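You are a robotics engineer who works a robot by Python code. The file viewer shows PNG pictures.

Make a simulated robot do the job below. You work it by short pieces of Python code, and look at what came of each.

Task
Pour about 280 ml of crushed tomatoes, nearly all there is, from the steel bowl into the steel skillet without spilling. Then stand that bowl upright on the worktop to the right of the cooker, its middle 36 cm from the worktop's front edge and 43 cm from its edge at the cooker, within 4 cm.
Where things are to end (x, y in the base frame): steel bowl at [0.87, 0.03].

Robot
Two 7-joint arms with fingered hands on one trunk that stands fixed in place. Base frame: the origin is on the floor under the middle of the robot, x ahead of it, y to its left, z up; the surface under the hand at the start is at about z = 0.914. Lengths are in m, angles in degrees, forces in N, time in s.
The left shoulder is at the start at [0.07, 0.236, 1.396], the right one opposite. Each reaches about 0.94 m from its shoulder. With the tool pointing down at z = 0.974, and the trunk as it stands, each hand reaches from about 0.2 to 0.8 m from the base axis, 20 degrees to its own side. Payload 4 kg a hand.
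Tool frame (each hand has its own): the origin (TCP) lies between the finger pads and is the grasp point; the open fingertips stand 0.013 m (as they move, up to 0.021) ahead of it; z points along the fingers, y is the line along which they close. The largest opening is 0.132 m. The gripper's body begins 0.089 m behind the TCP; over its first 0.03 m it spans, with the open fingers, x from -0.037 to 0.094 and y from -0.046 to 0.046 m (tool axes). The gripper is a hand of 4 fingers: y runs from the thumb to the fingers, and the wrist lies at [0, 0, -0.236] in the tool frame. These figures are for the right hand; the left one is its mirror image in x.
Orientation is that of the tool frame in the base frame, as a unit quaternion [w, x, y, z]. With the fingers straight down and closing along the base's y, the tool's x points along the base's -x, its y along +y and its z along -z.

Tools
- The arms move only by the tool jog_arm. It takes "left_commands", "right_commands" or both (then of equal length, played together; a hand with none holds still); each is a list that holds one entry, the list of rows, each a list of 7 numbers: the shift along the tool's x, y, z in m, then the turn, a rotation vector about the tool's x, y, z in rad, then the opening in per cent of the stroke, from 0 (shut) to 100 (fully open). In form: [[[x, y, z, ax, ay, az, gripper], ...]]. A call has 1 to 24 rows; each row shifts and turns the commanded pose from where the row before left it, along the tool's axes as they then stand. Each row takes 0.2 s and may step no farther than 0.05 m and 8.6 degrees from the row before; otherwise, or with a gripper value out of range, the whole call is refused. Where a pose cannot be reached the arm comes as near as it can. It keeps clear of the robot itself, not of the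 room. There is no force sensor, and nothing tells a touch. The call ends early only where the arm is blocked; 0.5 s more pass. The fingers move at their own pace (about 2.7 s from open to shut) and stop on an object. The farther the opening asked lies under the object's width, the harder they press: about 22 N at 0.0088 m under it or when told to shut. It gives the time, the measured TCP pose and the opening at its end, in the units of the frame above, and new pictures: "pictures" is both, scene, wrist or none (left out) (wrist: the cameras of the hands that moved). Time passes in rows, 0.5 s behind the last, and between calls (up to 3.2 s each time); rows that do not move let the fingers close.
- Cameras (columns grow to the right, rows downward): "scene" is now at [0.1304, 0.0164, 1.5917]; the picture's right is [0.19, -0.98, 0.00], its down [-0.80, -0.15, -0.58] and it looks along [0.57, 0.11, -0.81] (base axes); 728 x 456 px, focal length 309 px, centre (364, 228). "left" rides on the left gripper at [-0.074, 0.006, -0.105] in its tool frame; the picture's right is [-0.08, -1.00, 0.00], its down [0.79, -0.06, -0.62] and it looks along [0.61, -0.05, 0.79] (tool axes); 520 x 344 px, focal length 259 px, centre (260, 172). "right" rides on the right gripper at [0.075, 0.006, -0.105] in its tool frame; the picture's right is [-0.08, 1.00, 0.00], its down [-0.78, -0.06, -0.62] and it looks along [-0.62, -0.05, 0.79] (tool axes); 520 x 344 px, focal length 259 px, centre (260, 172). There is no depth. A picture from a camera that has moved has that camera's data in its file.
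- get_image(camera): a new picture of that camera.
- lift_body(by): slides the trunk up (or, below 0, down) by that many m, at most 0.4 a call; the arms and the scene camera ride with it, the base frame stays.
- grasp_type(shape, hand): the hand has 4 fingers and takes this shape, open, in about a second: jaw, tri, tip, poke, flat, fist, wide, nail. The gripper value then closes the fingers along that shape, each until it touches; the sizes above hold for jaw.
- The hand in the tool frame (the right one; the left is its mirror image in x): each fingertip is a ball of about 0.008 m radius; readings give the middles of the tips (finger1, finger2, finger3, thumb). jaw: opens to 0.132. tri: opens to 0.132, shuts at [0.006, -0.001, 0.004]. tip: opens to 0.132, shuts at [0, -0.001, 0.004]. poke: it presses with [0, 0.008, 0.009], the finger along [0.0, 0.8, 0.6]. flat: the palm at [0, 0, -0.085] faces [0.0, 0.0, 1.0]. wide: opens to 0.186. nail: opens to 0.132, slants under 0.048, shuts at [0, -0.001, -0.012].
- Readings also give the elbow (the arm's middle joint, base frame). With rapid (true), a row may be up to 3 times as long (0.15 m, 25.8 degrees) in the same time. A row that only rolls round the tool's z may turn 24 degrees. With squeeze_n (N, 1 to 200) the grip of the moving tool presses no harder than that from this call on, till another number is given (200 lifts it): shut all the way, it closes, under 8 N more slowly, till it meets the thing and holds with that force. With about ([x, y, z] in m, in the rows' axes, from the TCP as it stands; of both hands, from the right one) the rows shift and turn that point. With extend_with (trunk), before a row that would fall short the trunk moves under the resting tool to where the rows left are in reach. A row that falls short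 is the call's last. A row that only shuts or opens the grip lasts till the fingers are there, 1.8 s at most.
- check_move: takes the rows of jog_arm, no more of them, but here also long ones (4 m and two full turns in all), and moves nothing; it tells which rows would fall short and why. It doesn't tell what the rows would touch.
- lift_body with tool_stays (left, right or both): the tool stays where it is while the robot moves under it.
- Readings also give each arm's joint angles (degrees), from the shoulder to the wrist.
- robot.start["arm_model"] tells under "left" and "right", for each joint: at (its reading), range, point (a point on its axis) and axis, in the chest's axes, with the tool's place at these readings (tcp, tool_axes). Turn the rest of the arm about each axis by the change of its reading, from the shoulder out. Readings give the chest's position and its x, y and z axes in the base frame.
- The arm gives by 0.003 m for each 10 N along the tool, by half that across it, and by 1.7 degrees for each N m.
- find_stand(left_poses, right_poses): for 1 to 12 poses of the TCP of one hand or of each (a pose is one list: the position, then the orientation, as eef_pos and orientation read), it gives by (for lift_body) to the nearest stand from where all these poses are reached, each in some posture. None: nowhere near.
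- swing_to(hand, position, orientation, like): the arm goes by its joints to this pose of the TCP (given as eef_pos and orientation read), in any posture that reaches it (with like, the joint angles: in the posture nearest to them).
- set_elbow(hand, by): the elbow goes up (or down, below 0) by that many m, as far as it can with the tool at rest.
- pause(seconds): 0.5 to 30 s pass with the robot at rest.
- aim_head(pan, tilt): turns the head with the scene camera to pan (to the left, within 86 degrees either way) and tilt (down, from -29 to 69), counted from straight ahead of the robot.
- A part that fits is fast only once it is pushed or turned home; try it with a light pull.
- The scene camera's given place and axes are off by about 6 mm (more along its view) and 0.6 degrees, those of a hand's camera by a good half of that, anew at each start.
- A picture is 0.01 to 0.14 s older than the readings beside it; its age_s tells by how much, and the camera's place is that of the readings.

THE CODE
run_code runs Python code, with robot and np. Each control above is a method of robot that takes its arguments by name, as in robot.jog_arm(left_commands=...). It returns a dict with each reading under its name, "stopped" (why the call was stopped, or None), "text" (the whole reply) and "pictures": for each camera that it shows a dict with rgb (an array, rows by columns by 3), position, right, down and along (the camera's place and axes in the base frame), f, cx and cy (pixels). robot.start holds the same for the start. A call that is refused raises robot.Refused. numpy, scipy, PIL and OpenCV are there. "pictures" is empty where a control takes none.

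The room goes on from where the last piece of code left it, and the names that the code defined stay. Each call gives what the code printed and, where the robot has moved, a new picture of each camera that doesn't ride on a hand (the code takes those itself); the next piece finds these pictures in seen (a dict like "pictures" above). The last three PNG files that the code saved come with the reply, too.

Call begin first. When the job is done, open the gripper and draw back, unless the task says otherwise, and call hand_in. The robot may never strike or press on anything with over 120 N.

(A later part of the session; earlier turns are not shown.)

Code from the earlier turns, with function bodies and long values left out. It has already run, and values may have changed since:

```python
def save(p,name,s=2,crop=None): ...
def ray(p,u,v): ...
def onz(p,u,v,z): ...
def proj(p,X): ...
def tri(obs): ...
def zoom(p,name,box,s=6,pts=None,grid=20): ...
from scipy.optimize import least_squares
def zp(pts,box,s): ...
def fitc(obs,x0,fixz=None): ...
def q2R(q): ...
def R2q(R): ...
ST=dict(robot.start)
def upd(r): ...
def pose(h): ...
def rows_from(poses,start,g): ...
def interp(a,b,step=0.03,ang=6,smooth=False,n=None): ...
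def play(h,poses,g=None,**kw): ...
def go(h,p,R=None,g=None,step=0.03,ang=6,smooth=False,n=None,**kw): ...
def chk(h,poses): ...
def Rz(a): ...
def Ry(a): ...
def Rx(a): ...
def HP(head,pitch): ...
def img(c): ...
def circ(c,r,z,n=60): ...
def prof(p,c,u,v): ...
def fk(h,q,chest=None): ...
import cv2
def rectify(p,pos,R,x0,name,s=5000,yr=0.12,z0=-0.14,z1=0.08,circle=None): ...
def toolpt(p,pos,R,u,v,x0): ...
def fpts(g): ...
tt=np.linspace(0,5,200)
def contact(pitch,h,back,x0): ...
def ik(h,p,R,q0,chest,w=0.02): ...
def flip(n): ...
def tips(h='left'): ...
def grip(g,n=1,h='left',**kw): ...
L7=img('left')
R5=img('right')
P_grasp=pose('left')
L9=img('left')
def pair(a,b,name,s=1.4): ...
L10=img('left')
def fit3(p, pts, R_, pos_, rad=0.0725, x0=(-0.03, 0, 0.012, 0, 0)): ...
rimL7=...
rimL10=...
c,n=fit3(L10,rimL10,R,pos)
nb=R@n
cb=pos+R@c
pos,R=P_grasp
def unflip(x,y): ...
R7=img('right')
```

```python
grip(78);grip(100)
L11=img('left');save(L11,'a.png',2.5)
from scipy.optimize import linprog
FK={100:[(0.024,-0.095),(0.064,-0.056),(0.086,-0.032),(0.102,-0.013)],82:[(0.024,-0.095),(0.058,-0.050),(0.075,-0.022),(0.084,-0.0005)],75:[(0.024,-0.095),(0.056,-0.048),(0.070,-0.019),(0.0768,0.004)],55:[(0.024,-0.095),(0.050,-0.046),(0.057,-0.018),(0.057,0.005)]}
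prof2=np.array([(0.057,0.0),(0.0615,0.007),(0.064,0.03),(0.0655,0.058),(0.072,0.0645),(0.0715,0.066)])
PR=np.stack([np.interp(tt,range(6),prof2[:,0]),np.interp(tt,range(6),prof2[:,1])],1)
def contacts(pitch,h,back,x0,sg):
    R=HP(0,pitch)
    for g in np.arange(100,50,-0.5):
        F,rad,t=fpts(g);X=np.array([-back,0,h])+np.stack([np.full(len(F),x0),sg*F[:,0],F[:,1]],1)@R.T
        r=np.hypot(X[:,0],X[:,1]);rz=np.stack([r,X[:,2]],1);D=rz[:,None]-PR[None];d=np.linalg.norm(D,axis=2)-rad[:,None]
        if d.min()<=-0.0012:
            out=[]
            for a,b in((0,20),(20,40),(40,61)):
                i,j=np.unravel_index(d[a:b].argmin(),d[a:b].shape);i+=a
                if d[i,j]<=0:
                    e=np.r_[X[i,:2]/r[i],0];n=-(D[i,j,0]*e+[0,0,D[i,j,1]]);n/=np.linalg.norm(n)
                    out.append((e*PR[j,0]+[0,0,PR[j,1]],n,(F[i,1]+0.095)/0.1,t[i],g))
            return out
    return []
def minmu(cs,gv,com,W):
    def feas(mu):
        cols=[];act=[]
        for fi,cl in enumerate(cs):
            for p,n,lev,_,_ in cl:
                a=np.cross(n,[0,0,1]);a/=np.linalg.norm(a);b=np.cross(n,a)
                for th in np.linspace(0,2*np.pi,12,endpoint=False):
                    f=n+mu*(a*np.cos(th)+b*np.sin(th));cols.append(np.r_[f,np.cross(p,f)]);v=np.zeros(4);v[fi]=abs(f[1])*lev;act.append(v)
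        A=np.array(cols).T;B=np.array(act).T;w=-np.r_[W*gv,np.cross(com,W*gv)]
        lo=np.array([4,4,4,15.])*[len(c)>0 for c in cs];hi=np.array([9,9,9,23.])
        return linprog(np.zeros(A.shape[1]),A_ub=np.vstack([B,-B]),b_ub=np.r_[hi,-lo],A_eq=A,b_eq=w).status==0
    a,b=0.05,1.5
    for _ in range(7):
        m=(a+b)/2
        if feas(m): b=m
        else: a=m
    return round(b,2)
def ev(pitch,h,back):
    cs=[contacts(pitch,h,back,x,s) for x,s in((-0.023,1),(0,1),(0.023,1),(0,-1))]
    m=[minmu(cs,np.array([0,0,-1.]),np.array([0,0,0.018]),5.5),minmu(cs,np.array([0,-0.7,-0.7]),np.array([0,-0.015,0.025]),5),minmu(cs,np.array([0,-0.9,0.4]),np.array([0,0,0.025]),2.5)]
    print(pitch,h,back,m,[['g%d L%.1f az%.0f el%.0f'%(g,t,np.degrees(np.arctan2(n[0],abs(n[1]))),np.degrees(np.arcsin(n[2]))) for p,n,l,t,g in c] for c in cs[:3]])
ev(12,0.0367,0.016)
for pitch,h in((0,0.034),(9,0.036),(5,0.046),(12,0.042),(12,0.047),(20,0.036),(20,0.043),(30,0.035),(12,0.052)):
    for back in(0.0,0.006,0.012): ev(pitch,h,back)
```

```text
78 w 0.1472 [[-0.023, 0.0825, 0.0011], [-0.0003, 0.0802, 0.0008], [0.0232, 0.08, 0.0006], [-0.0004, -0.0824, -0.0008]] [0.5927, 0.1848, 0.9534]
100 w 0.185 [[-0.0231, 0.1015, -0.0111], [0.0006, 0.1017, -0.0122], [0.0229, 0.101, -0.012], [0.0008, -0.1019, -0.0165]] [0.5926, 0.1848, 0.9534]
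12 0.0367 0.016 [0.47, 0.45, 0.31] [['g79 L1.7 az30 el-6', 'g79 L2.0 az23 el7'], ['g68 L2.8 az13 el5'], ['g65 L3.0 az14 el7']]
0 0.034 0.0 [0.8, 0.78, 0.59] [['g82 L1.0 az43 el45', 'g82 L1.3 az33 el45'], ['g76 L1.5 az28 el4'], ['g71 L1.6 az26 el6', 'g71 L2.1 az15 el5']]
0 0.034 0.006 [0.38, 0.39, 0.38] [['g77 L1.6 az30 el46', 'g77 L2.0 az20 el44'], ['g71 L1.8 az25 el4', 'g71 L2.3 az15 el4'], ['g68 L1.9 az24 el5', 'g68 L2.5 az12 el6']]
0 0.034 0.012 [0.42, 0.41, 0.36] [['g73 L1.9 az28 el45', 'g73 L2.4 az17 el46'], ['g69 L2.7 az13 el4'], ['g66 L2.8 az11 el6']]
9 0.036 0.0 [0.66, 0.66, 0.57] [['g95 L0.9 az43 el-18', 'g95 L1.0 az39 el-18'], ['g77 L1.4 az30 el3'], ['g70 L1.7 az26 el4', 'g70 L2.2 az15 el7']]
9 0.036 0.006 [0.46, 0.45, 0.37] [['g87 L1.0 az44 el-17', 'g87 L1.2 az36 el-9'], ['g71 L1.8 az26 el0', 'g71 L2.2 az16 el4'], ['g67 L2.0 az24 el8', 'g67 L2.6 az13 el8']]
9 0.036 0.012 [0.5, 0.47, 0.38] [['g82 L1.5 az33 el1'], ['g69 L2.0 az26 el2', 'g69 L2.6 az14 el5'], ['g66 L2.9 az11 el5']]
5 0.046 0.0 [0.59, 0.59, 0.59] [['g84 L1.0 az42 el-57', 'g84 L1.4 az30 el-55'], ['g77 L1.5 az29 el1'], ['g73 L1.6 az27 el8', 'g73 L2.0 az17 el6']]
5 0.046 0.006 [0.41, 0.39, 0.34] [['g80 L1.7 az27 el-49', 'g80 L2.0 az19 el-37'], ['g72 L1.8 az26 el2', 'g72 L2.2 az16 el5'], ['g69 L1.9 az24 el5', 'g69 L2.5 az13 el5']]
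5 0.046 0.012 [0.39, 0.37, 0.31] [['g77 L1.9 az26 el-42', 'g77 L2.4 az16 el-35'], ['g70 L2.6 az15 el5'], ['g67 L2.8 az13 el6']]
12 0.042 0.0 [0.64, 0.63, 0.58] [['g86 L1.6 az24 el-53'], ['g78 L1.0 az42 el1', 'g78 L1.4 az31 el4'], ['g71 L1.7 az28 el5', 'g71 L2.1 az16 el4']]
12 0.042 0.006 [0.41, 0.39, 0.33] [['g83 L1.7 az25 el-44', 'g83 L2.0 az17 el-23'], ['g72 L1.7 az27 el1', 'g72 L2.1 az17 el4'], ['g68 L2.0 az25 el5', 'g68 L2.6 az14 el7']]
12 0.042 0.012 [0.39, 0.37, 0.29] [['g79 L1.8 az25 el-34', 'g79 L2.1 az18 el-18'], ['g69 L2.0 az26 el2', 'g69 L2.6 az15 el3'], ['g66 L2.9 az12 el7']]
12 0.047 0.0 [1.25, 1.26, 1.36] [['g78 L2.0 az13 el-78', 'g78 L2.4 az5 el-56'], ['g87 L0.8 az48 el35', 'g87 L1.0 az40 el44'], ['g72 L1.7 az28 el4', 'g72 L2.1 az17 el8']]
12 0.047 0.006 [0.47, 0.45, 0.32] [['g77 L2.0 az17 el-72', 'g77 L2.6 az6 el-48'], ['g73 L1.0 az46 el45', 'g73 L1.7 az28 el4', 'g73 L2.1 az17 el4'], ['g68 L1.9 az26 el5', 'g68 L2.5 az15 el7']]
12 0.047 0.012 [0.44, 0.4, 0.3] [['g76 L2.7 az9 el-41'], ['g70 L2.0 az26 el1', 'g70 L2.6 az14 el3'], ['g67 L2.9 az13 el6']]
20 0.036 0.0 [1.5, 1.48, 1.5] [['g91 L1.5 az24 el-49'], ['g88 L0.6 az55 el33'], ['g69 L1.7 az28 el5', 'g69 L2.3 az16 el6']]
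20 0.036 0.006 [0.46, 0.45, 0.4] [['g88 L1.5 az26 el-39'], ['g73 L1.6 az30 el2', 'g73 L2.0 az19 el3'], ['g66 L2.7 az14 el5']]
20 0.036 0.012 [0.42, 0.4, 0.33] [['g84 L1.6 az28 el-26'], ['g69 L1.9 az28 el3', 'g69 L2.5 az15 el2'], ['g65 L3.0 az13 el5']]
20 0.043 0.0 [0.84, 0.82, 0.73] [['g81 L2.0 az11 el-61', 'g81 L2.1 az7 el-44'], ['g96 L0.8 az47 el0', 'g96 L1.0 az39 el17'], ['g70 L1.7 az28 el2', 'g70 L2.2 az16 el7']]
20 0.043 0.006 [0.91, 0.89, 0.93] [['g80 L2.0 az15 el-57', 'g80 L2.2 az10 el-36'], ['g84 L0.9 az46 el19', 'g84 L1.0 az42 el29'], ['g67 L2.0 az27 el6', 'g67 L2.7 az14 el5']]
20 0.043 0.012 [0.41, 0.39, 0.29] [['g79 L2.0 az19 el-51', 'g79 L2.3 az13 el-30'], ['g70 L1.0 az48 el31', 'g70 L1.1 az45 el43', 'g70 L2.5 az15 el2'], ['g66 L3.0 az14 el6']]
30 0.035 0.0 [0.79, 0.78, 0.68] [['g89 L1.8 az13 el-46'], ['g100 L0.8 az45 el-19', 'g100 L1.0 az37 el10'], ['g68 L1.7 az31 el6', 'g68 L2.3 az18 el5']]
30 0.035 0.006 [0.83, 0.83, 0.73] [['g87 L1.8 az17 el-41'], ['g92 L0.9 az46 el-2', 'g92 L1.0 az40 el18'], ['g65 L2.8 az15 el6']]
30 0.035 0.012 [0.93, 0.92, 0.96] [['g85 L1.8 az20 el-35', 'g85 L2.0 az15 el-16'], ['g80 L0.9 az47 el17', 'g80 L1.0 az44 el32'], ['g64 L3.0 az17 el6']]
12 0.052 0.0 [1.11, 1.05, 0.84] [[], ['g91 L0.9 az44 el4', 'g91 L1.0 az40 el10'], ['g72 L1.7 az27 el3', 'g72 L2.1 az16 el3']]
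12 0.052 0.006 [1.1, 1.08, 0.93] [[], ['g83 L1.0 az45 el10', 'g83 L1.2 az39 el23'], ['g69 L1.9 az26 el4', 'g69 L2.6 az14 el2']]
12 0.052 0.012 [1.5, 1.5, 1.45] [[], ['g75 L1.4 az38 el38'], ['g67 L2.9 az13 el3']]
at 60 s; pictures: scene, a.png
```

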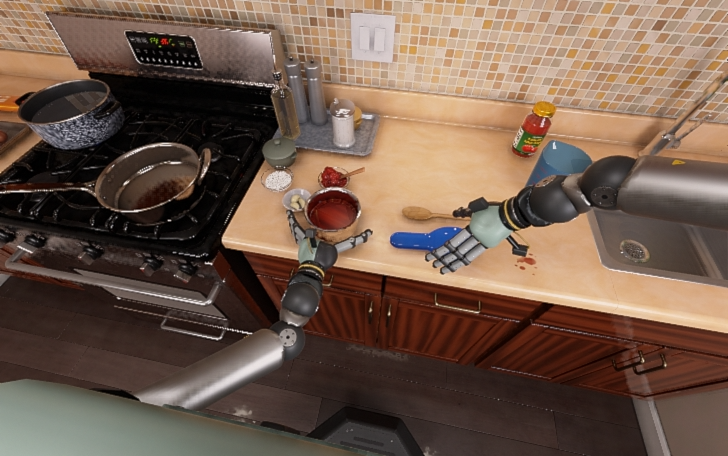

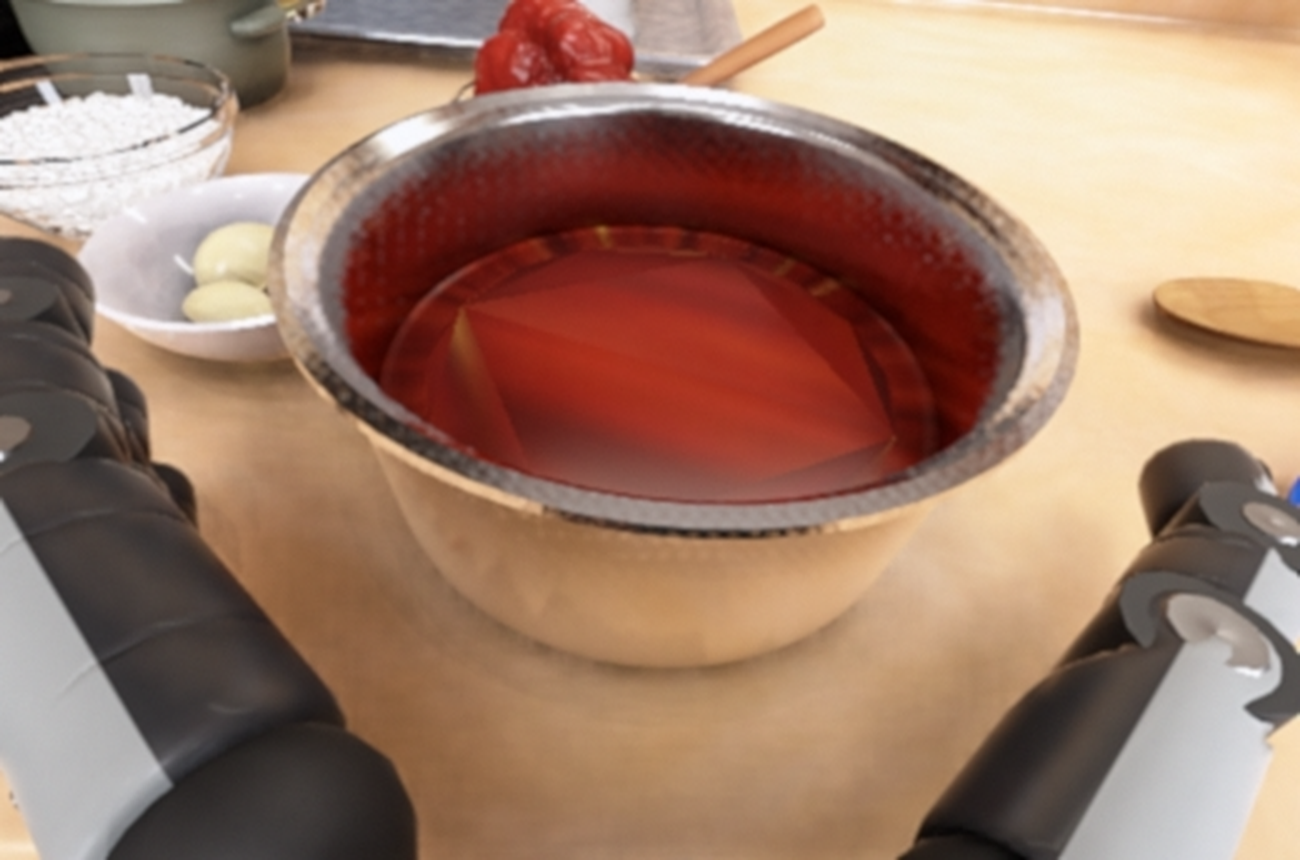

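```python
rimL11=zp([(268,275),(292,200),(375,132),(480,97),(630,82),(780,100),(925,157),(1040,245),(1080,338),(1050,425),(955,492),(830,530),(700,540),(540,520),(400,458),(300,372)],(0,0),2.5)
pos,R=pose('left');c,n=fit3(L11,rimL11,R,pos)
C=(pos+R@c)[:2]+[0,0.002];print(C)
go('left',[C[0]-0.004,C[1],0.9565],HP(0,11),step=0.006,ang=2)
grip(88,squeeze_n=6);grip(0);grip(0,4)
print(tips().round(4))
L12=img('left');save(L12,'b.png',2.5)
R8=img('right');zoom(R8,'a.png',(150,110,400,250),5.5);flip('a.png')
```

```text
rim c tool [-0.0268 -0.0034  0.0207] axis tool: side 0.0 fwd -9.0 mid [ 0.0078 -0.0034  0.0262] | base c [0.6167 0.1813 0.9772] axis [-0.022 -0.002  1.   ] res 0.0012
[0.61670282 0.18325687]
left at [0.613  0.1843 0.9567] err mm [0.3 1.  0.2] deg 0.2 w 0.185 J [0.4, 26.4, -43.5, 98.2, 39.5, -16.6, 111.5] elb [0.0993, 0.3711, 1.0759] t 61.6
88 w 0.1615 [[-0.0229, 0.0896, -0.0044], [-0.0004, 0.0905, -0.0059], [0.0226, 0.0907, -0.0057], [0.0003, -0.0911, -0.0055]] [0.6127, 0.1841, 0.9566]
0 w 0.1349 [[-0.0236, 0.0791, 0.0023], [0.0001, 0.0729, 0.0048], [0.0234, 0.0708, 0.0042], [-0.0003, -0.0805, 0.0001]] [0.6126, 0.1847, 0.9566]
0 w 0.1327 [[-0.0238, 0.0781, 0.0038], [0.0002, 0.0719, 0.0049], [0.0234, 0.0699, 0.0053], [-0.0005, -0.0801, 0.0009]] [0.6118, 0.184, 0.9554]
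[[0.6201 0.2621 0.978 ]
 [0.6166 0.2559 0.9543]
 [0.6125 0.2539 0.9314]
 [0.6128 0.1039 0.9557]]
at 66 s; pictures: scene, b.png, a.png
```

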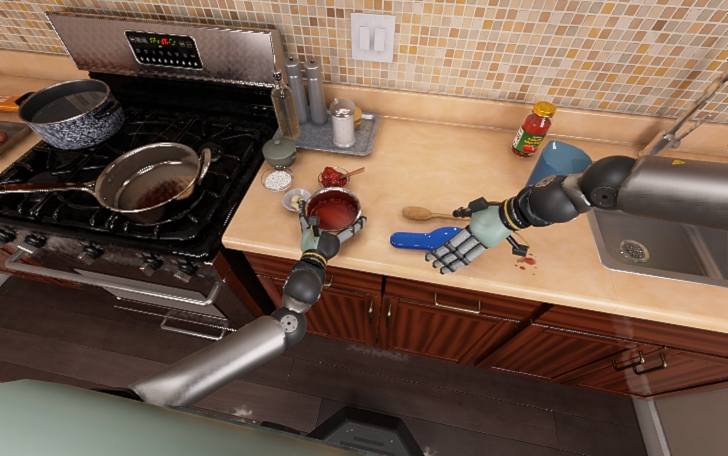

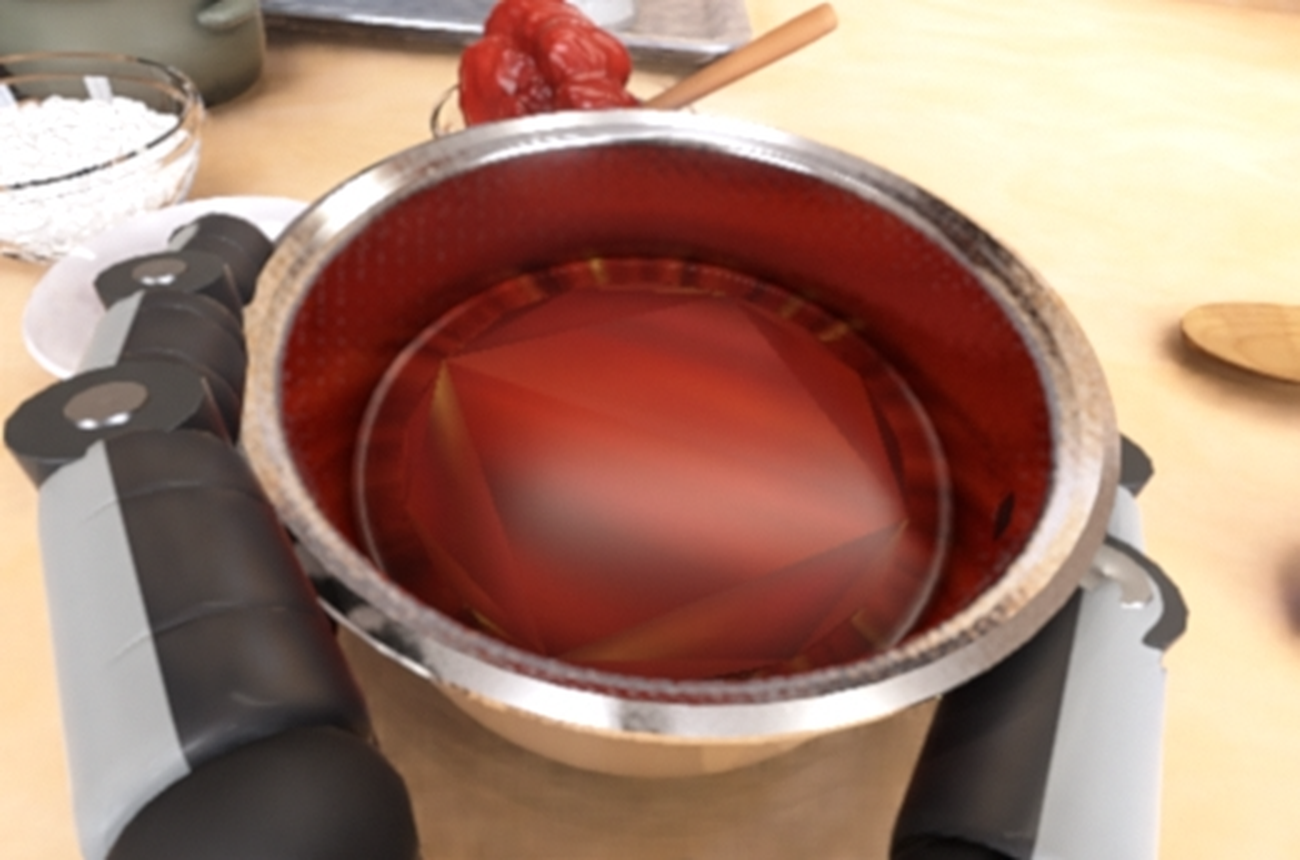

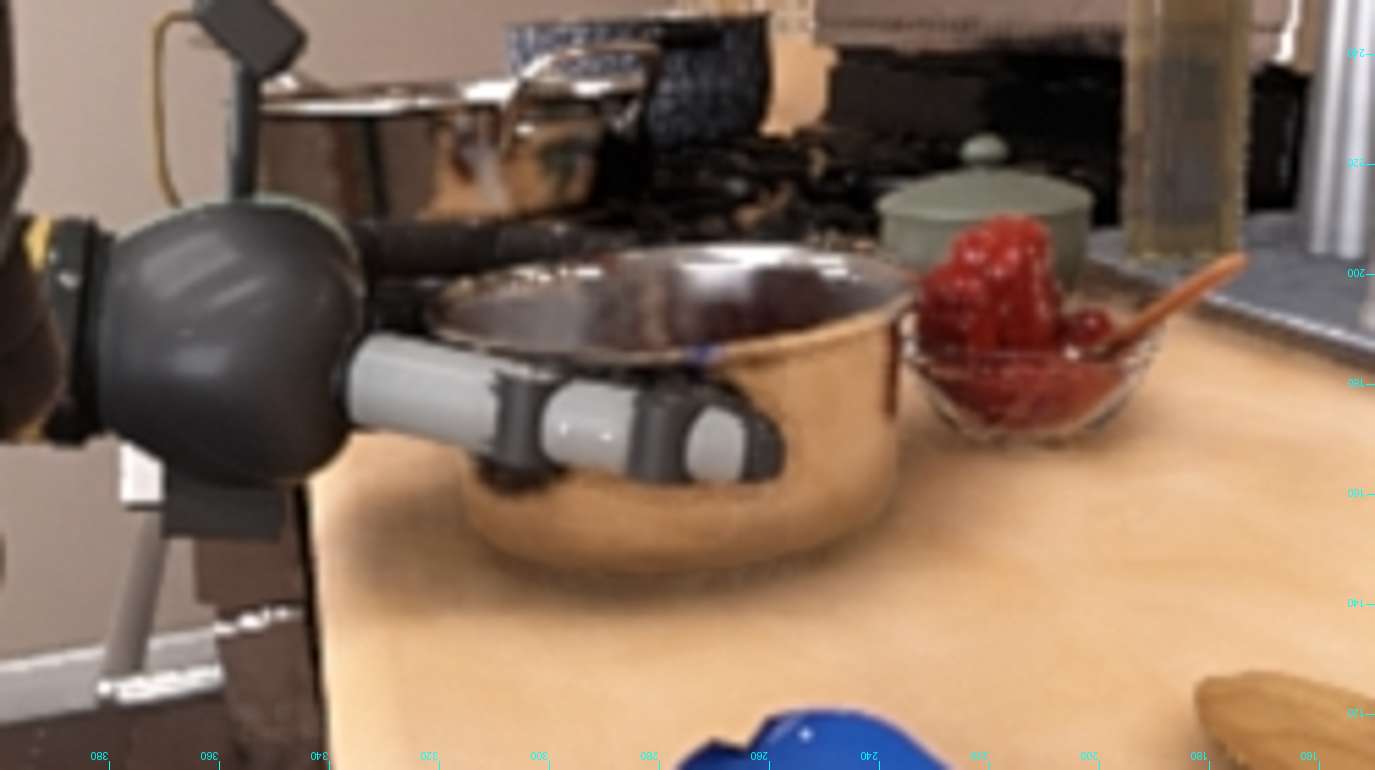

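```python
grip(0,4,squeeze_n=14)
grip(0,6,squeeze_n=200)
L13=img('left')
P_grasp=pose('left')
go('left',P_grasp[0]+[0,0,0.02],step=0.005)
print(ST['left_fingertips'])
L14=img('left')
pair(L13,L14,'b.png')
R9=img('right');zoom(R9,'a.png',(150,110,400,250),5.5,proj(R9,circ(C,0.073,0.980+pose('left')[0][2]-P_grasp[0][2])));flip('a.png')
```

```text
0 w 0.1291 [[-0.0227, 0.0771, 0.003], [-0.0007, 0.0711, 0.0045], [0.0226, 0.0687, 0.0049], [0.0002, -0.0768, 0.0022]] [0.6119, 0.1841, 0.9554]
0 w 0.1287 [[-0.0227, 0.0771, 0.003], [-0.0001, 0.07, 0.0053], [0.0233, 0.0678, 0.0055], [-0.0009, -0.0759, 0.0019]] [0.6118, 0.1842, 0.9555]
left at [0.6121 0.1825 0.976 ] err mm [ 0.3 -1.7  0.5] deg 0.23 w 0.1287 J [0.6, 27.5, -43.7, 101.8, 40.3, -19.4, 110.3] elb [0.099, 0.378, 1.0768] t 69.7
[[-0.0223, 0.0758, 0.0034], [-0.0001, 0.07, 0.0053], [0.0233, 0.0678, 0.0055], [-0.0009, -0.0759, 0.0019]]
at 70 s; pictures: scene, b.png, a.png
```

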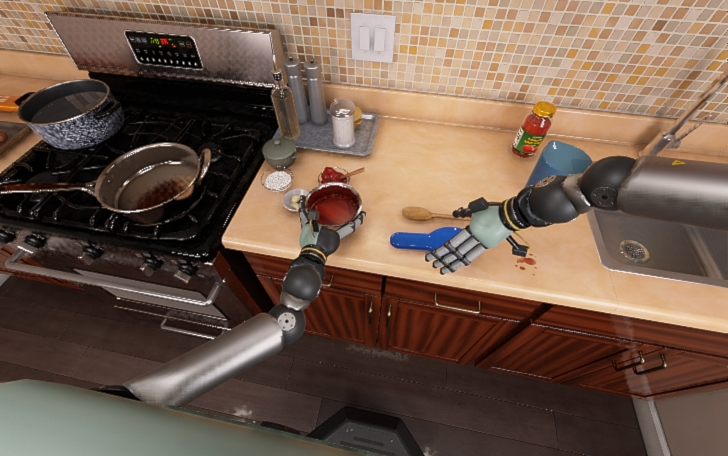

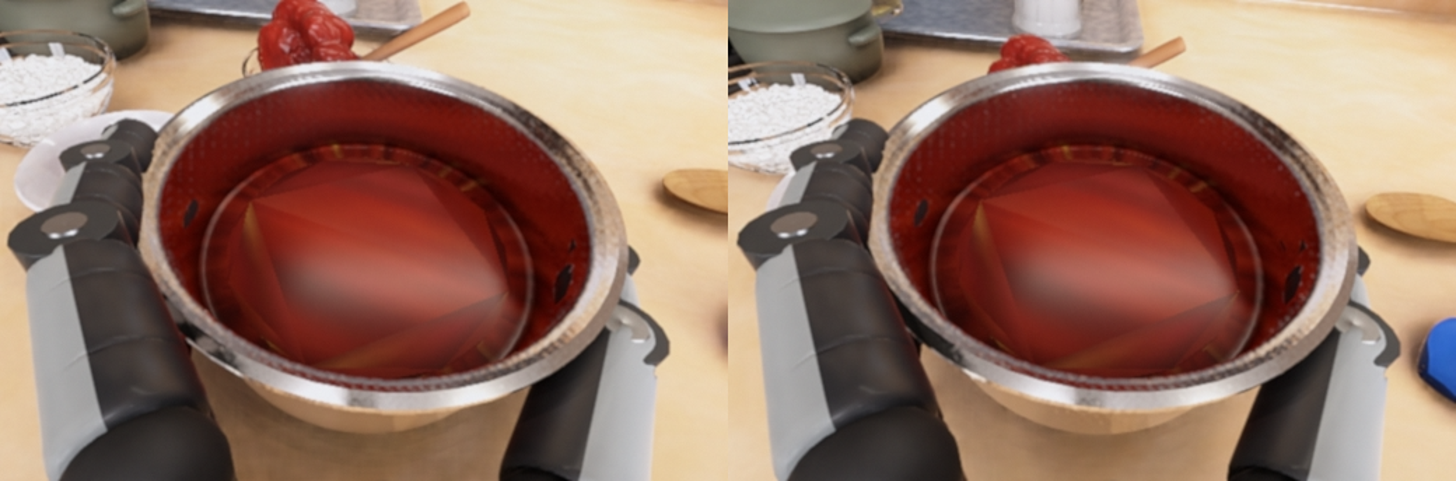

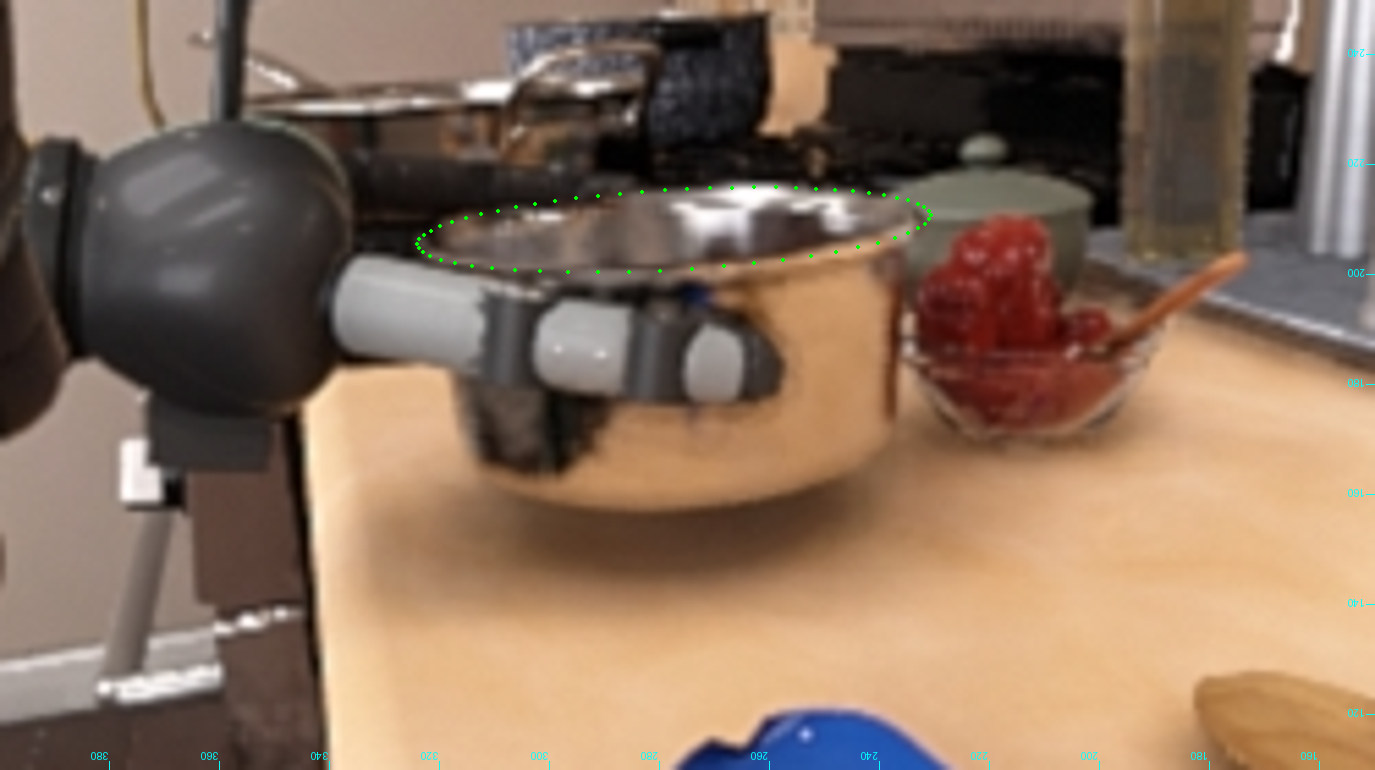

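```python
def edges(p):
    g=cv2.GaussianBlur(np.asarray(p['rgb']).astype('float32'),(0,0),0.8).mean(2);return g
def rimshift(a,b):
    # vertical place of the near rim's bright band, and sideways place of its right edge
    out=[]
    for p in(a,b):
        rgb=np.asarray(p['rgb']).astype(float);col=rgb[250:310,255:285].mean(1);s=col[:,2]-0*col[:,0]
        d=np.diff(s);i=d.argmax();out.append(250+i+(d[i+1]-d[i-1])/(2*(2*d[i]-d[i-1]-d[i+1])))
    return np.round(out,2)
upd(robot.pause(seconds=12));L15=img('left');print('creep',rimshift(L14,L15),ST['left_fingertips'],ST['left_grip_width'])
p0,R0_=pose('left')
go('left',p0+[-0.012,0,0.012],R0_,step=0.006)
p1=pose('left')[0]
go('left',p1,Rx(15)@R0_,ang=2.5,smooth=True)
upd(robot.pause(seconds=2));L16=img('left');print('tilt',rimshift(L14,L16),ST['left_fingertips'])
go('left',p1,R0_,ang=2.5,smooth=True)
L17=img('left');print('back',rimshift(L14,L17),ST['left_fingertips'])
pair(L14,L15,'a.png');pair(L16,L17,'b.png')
```

```text
creep [278.44 277.11] [[-0.0223, 0.0758, 0.0034], [-0.0002, 0.0689, 0.0062], [0.0236, 0.0675, 0.0063], [-0.0003, -0.0778, 0.0009]] 0.1265
left at [0.6017 0.1847 0.9891] err mm [1.5 2.2 1.2] deg 0.11 w 0.1265 J [-0.9, 28.7, -43.5, 105.5, 41.2, -20.6, 108.8] elb [0.0881, 0.3847, 1.08] t 82.7
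left at [0.6014 0.183  0.9884] err mm [-0.3 -1.7 -0.7] deg 0.46 w 0.1257 J [1.1, 27.6, -46.9, 104.2, 46.9, -21.6, 92.9] elb [0.0965, 0.3782, 1.078] t 85.1
tilt [278.44 250.25] [[-0.0232, 0.0726, 0.0063], [0.0004, 0.0671, 0.0047], [0.0234, 0.0659, 0.0059], [-0.0008, -0.0751, 0.0039]]
left at [0.6026 0.1856 0.9893] err mm [0.9 0.9 0.2] deg 0.47 w 0.1264 J [-1.1, 28.5, -43.2, 105.4, 41.0, -20.5, 108.4] elb [0.0892, 0.3832, 1.0775] t 89.5
back [278.44 263.98] [[-0.0232, 0.0726, 0.0063], [0.0004, 0.0671, 0.0047], [0.0234, 0.0659, 0.0059], [-0.0008, -0.0751, 0.0039]]
at 90 s; pictures: scene, a.png, b.png
```

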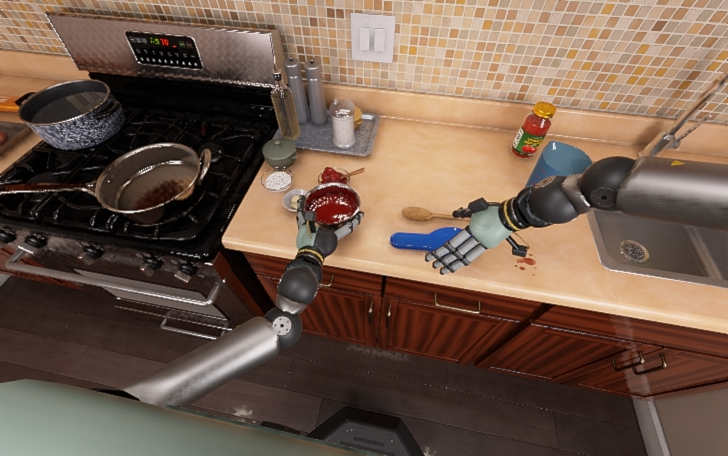

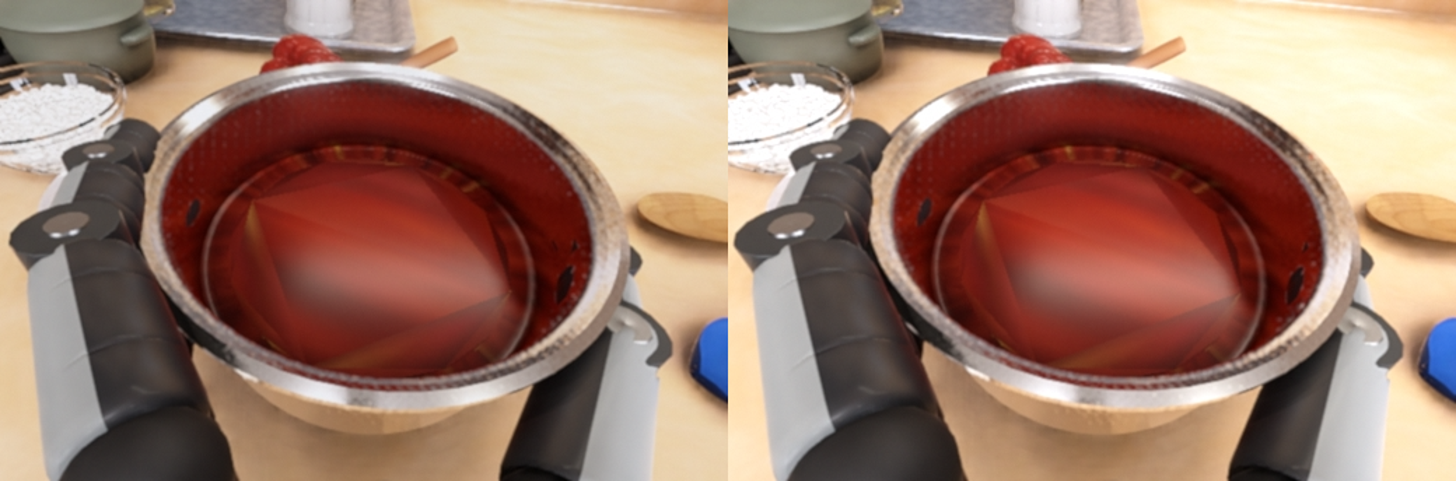

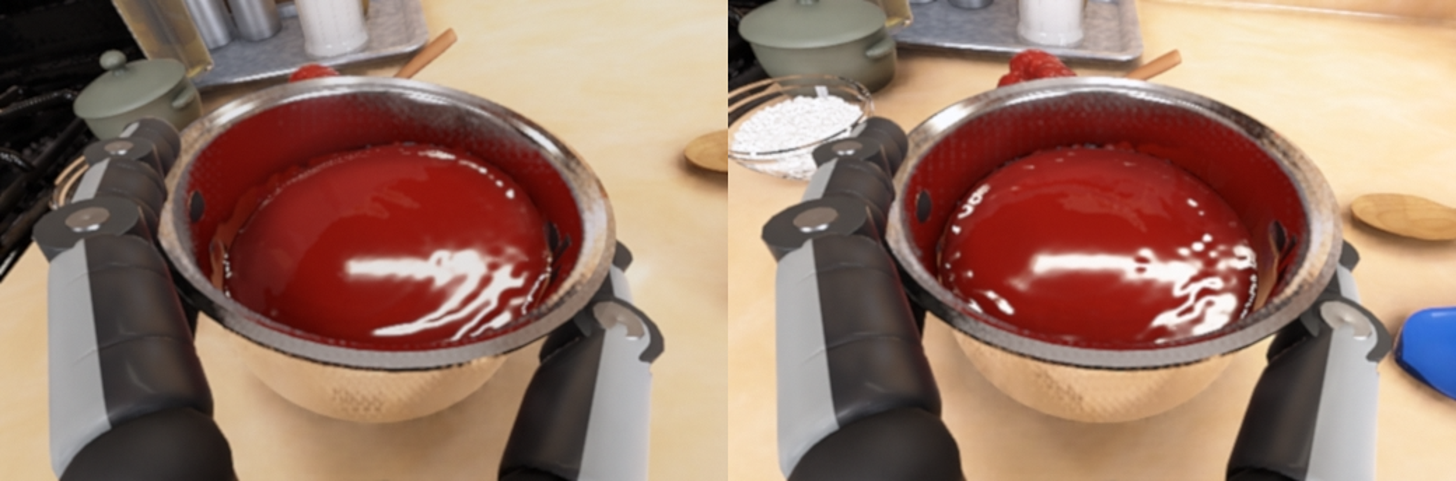

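```python
pos,R=pose('left')
rimL14=zp([(140,235),(155,150),(215,98),(290,68),(365,61),(450,75),(530,115),(600,175),(630,255),(615,325),(550,378),(470,403),(380,411),(290,395),(215,355),(160,300)],(0,0),1.4)
rimL17=zp([(887-728,228),(905-728,160),(950-728,112),(1020-728,84),(1095-728,75),(1180-728,88),(1255-728,122),(1318-728,175),(1342-728,245),(1325-728,302),(1265-728,345),(1190-728,366),(1110-728,368),(1025-728,353),(950-728,318),(902-728,272)],(0,0),1.4)
def fitL(p,pts):
    # tool pose from the camera's data
    Rc=np.stack([p['right'],p['down'],p['along']],1);Rt=Rc@RcT.T;return fit3(p,pts,Rt,np.array(p['position'])-Rt@pcT)
RcT=R.T@np.stack([L17['right'],L17['down'],L17['along']],1);pcT=R.T@(L17['position']-pos);print(pcT)
fitL(L14,rimL14);fitL(L17,rimL17)
upd(robot.pause(seconds=8));L18=img('left');print(ST['left_fingertips'])
pair(L17,L18,'b.png')
R10=img('right');zoom(R10,'a.png',(150,110,400,250),5.5);flip('a.png')
```

```text
[-0.07093218  0.00635752 -0.10557001]
rim c tool [-0.0182 -0.0057 -0.0005] axis tool: side -0.6 fwd -13.1 mid [ 0.0159 -0.0053  0.0075] | base c [0.616  0.1773 0.9963] axis [-0.032 -0.01   0.999] res 0.0021
rim c tool [-0.0143 -0.0063  0.0091] axis tool: side 1.0 fwd -9.7 mid [ 0.0202 -0.007   0.015 ] | base c [0.6142 0.1792 1.0015] axis [0.025 0.012 1.   ] res 0.0016
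[[-0.0232, 0.0726, 0.0063], [0.0004, 0.0671, 0.0047], [0.0234, 0.0659, 0.0059], [-0.0008, -0.0751, 0.0039]]
at 99 s; pictures: scene, b.png, a.png
```

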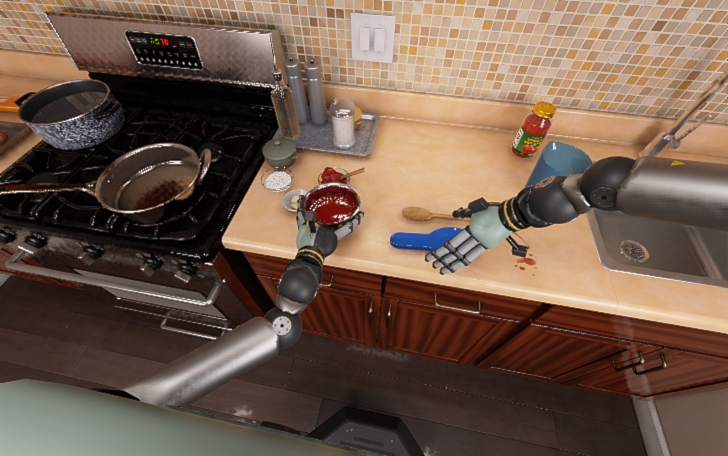

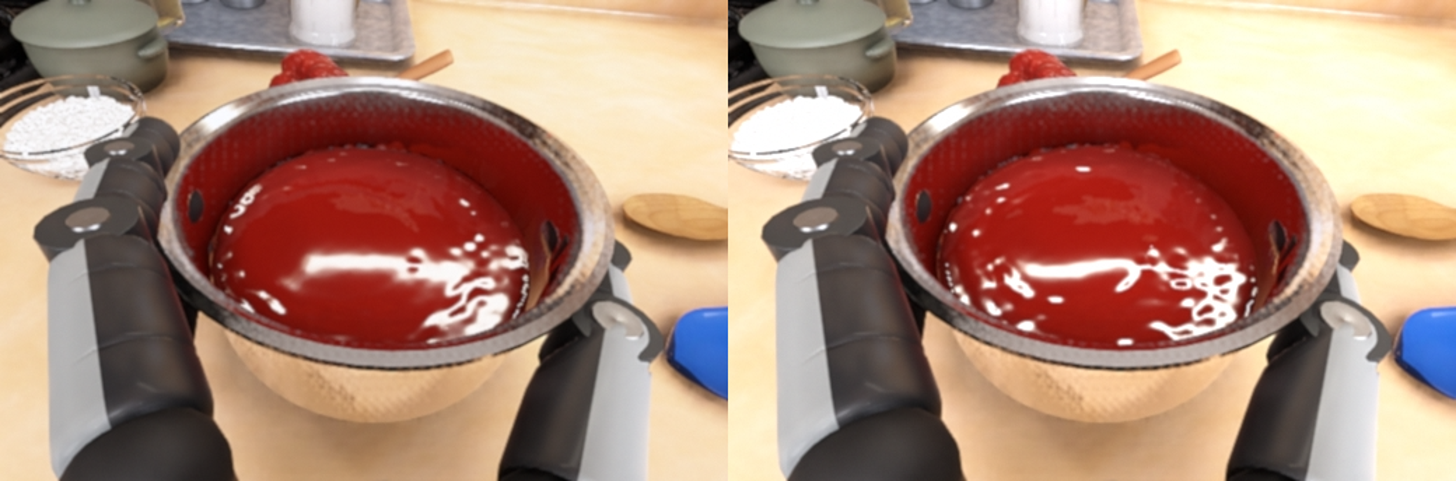

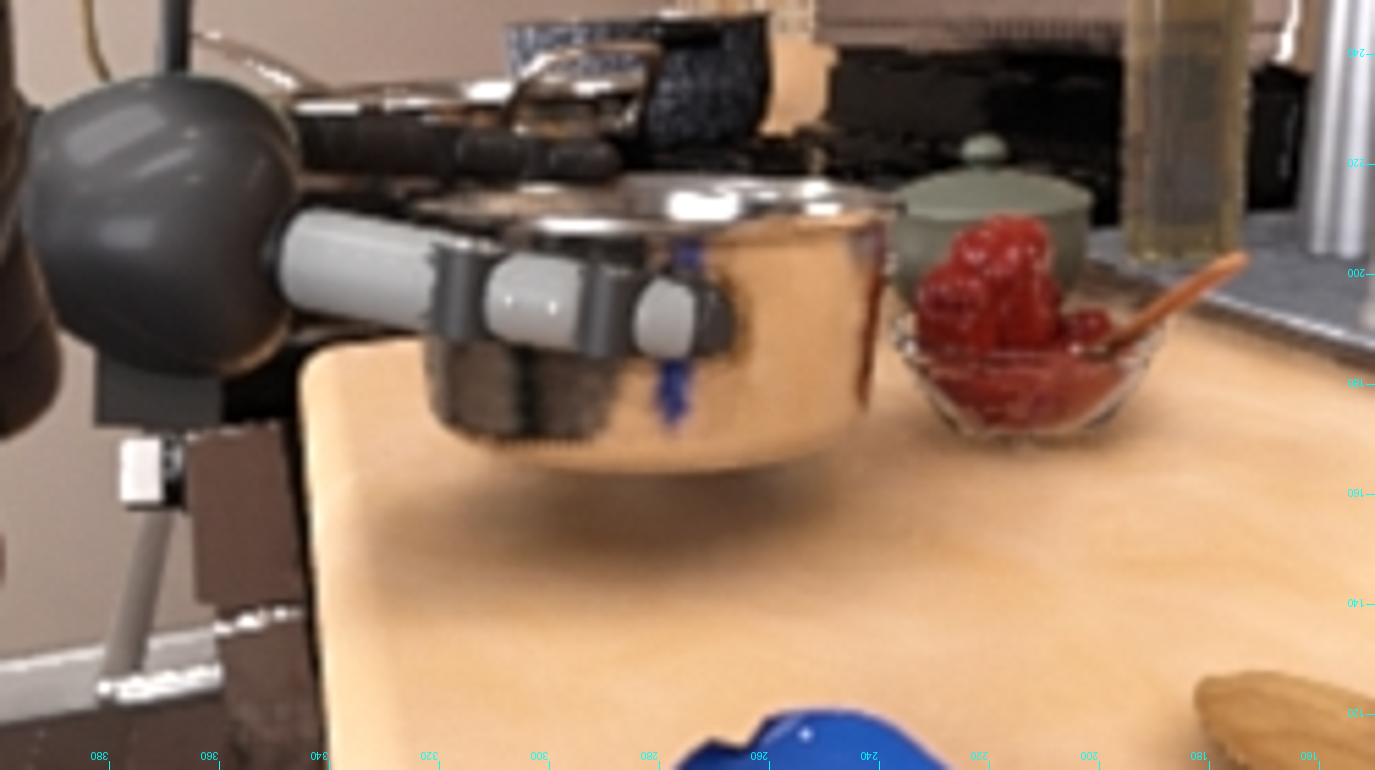

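```python
def rimy(p):
    rgb=np.asarray(p['rgb']).astype(float);col=rgb[225:300,255:285].mean(1);s=col[:,1]
    d=np.diff(s);i=np.argmax(d>0.5*d.max());i=i+np.argmax(d[i:i+3]);return round(225+i+(d[i+1]-d[i-1])/(2*(2*d[i]-d[i-1]-d[i+1])),2)
print(rimy(L17),rimy(L18))
p1,Rl=pose('left')
play('left',[(p1+[0,0,0.008],Rl),(p1+[0,0,0.016],Rl),(p1+[-0.008,0.004,0.016],Rl),(p1+[-0.016,0.008,0.012],Rl),(p1+[-0.008,0.004,0.006],Rl),(p1+[0,0,0.003],Rl)])
L19=img('left');print(rimy(L19),ST['left_fingertips'])
go('left',p1+[0,0,0.005],Rx(19)@Rl,ang=3,smooth=True)
L20=img('left');print(rimy(L20),ST['left_fingertips'])
go('left',p1+[0,0,0.003],Rl,ang=3,smooth=True)
L21=img('left');print(rimy(L21),ST['left_fingertips'])
pair(L18,L19,'a.png');pair(L20,L21,'b.png')
```

```text
249.29 249.28
left at [0.602  0.1853 0.9907] err mm [-0.4 -0.1 -1.5] deg 0.14 w 0.1264 J [-0.7, 28.8, -43.5, 105.7, 41.3, -21.0, 108.4] elb [0.0888, 0.3856, 1.0808] t 100.3
249.18 [[-0.0232, 0.0726, 0.0063], [0.0004, 0.0671, 0.0047], [0.0234, 0.0659, 0.0059], [-0.0008, -0.0751, 0.0039]]
left at [0.6009 0.1848 0.9947] err mm [-1.5 -0.6  0.5] deg 0.15 w 0.1264 J [1.7, 27.9, -48.0, 104.8, 48.8, -22.4, 87.3] elb [0.1027, 0.3759, 1.0773] t 102.5
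248.49 [[-0.0232, 0.0726, 0.0063], [0.0004, 0.0671, 0.0047], [0.0234, 0.0659, 0.0059], [-0.0008, -0.0751, 0.0039]]
left at [0.6049 0.1867 0.9929] err mm [2.5 1.3 0.7] deg 0.48 w 0.1264 J [-0.8, 28.7, -42.9, 105.7, 40.6, -20.9, 108.7] elb [0.0883, 0.3828, 1.0792] t 105.8
247.88 [[-0.0232, 0.0726, 0.0063], [0.0004, 0.0671, 0.0047], [0.0234, 0.0659, 0.0059], [-0.0008, -0.0751, 0.0039]]
at 106 s; pictures: scene, a.png, b.png
```

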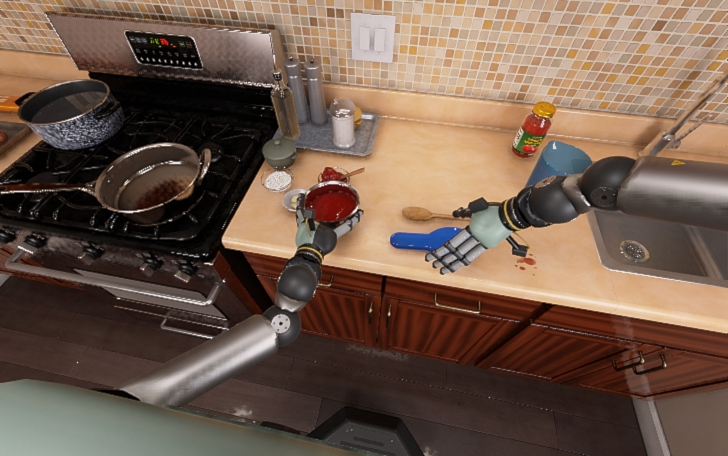

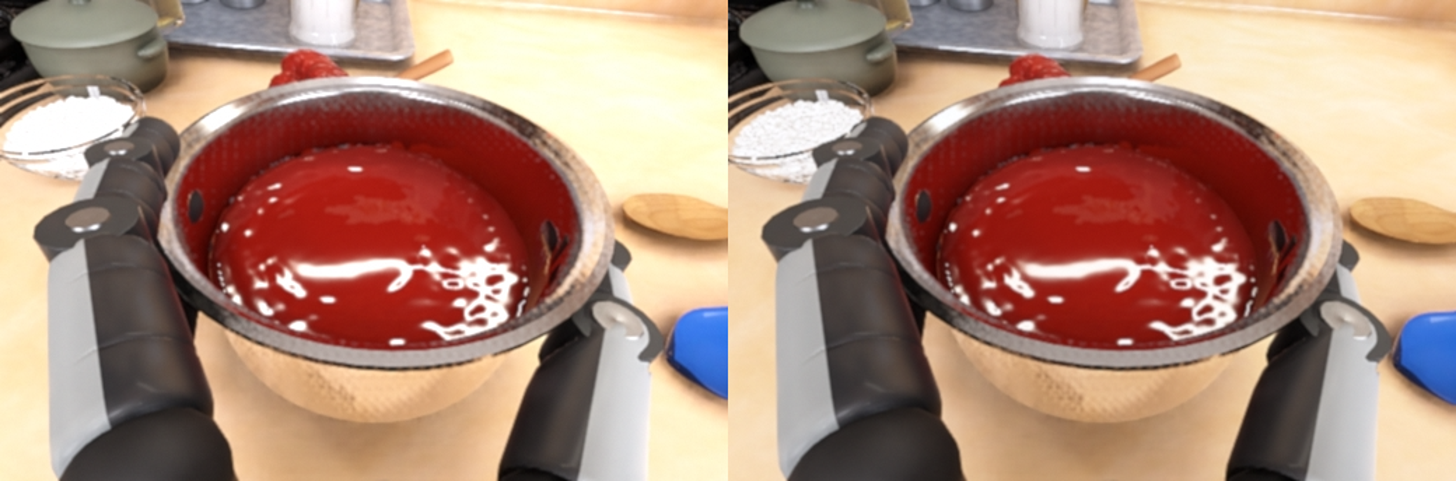

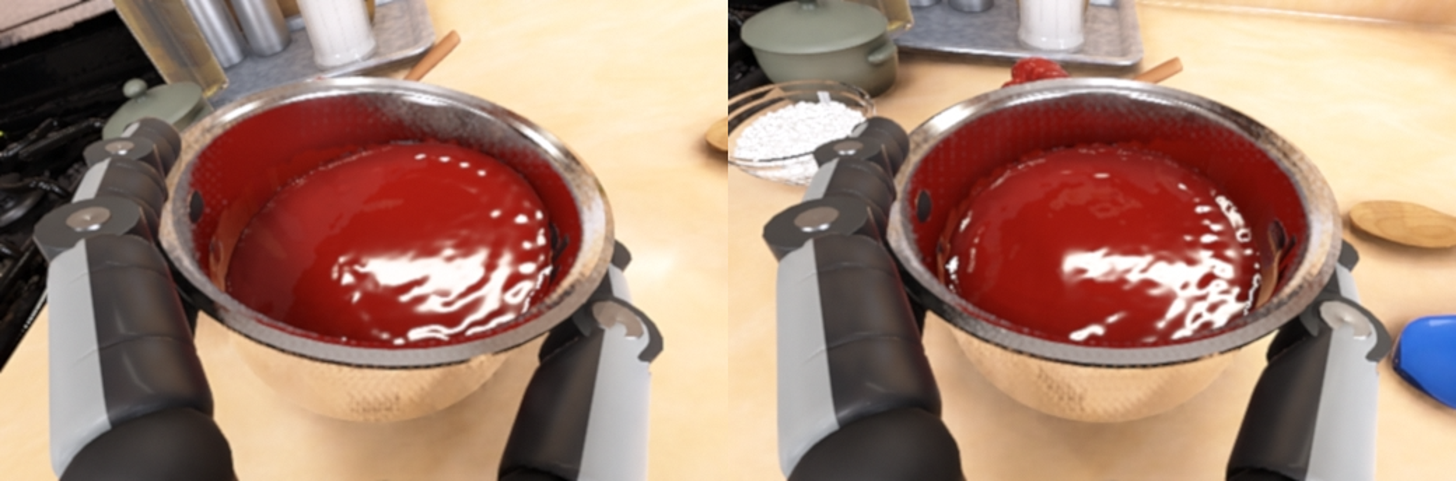

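```python
def liqcom(th,V0=300e-6):
    xs=np.linspace(-.063,.063,60);X,Y,Z=np.meshgrid(xs,xs,np.linspace(.001,.066,40),indexing='ij');m=X**2+Y**2<.063**2
    P_=np.stack([X[m],Y[m],Z[m]],1);dv=np.pi*.063**2*.065/len(P_);t=np.radians(th)
    hgt=P_[:,2]*np.cos(t)-P_[:,0]*np.sin(t);lip=.066*np.cos(t)-.068*np.sin(t)+0.008
    o=np.argsort(hgt);n=min(int(V0/dv),(hgt<lip).sum());return n*dv,(P_[o[:max(n,1)]].mean(0))
for cfg in((10,0.046,0.013),(10,0.045,0.016)):
  cs=[contacts(*cfg,x,s) for x,s in((-0.023,1),(0,1),(0.023,1),(0,-1))]
  for az in(0,20,35,50):
    d=np.array([np.sin(np.radians(az)),-np.cos(np.radians(az)),0]);out=[]
    for th in(0,20,40,60,90,120):
        V,c=liqcom(th);ml=V*1050;mb=0.22;com=(ml*(c[0]*d+[0,0,c[2]])+mb*np.array([0,0,0.025]))/(ml+mb)
        t=np.radians(th);out.append(minmu(cs,d*np.sin(t)+[0,0,-np.cos(t)],com,9.8*(ml+mb)))
    print(cfg,az,out)
print([(th,round(liqcom(th)[0]*1e6)) for th in range(25,95,10)])
```

```text
(10, 0.046, 0.013) 0 [0.39, 0.4, 0.38, 0.32, 0.29, 0.3]
(10, 0.046, 0.013) 20 [0.39, 0.4, 0.4, 0.33, 0.32, 0.32]
(10, 0.046, 0.013) 35 [0.39, 0.4, 0.4, 0.33, 0.33, 0.34]
(10, 0.046, 0.013) 50 [0.39, 0.4, 0.4, 0.34, 0.34, 0.36]
(10, 0.045, 0.016) 0 [0.39, 0.4, 0.38, 0.31, 0.28, 0.29]
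(10, 0.045, 0.016) 20 [0.39, 0.41, 0.4, 0.32, 0.31, 0.32]
(10, 0.045, 0.016) 35 [0.39, 0.41, 0.41, 0.33, 0.33, 0.34]
(10, 0.045, 0.016) 50 [0.39, 0.41, 0.41, 0.33, 0.36, 0.36]
[(25, 300), (35, 300), (45, 223), (55, 139), (65, 81), (75, 41), (85, 13)]
at 106 s; pictures: none, as the robot has not moved
```

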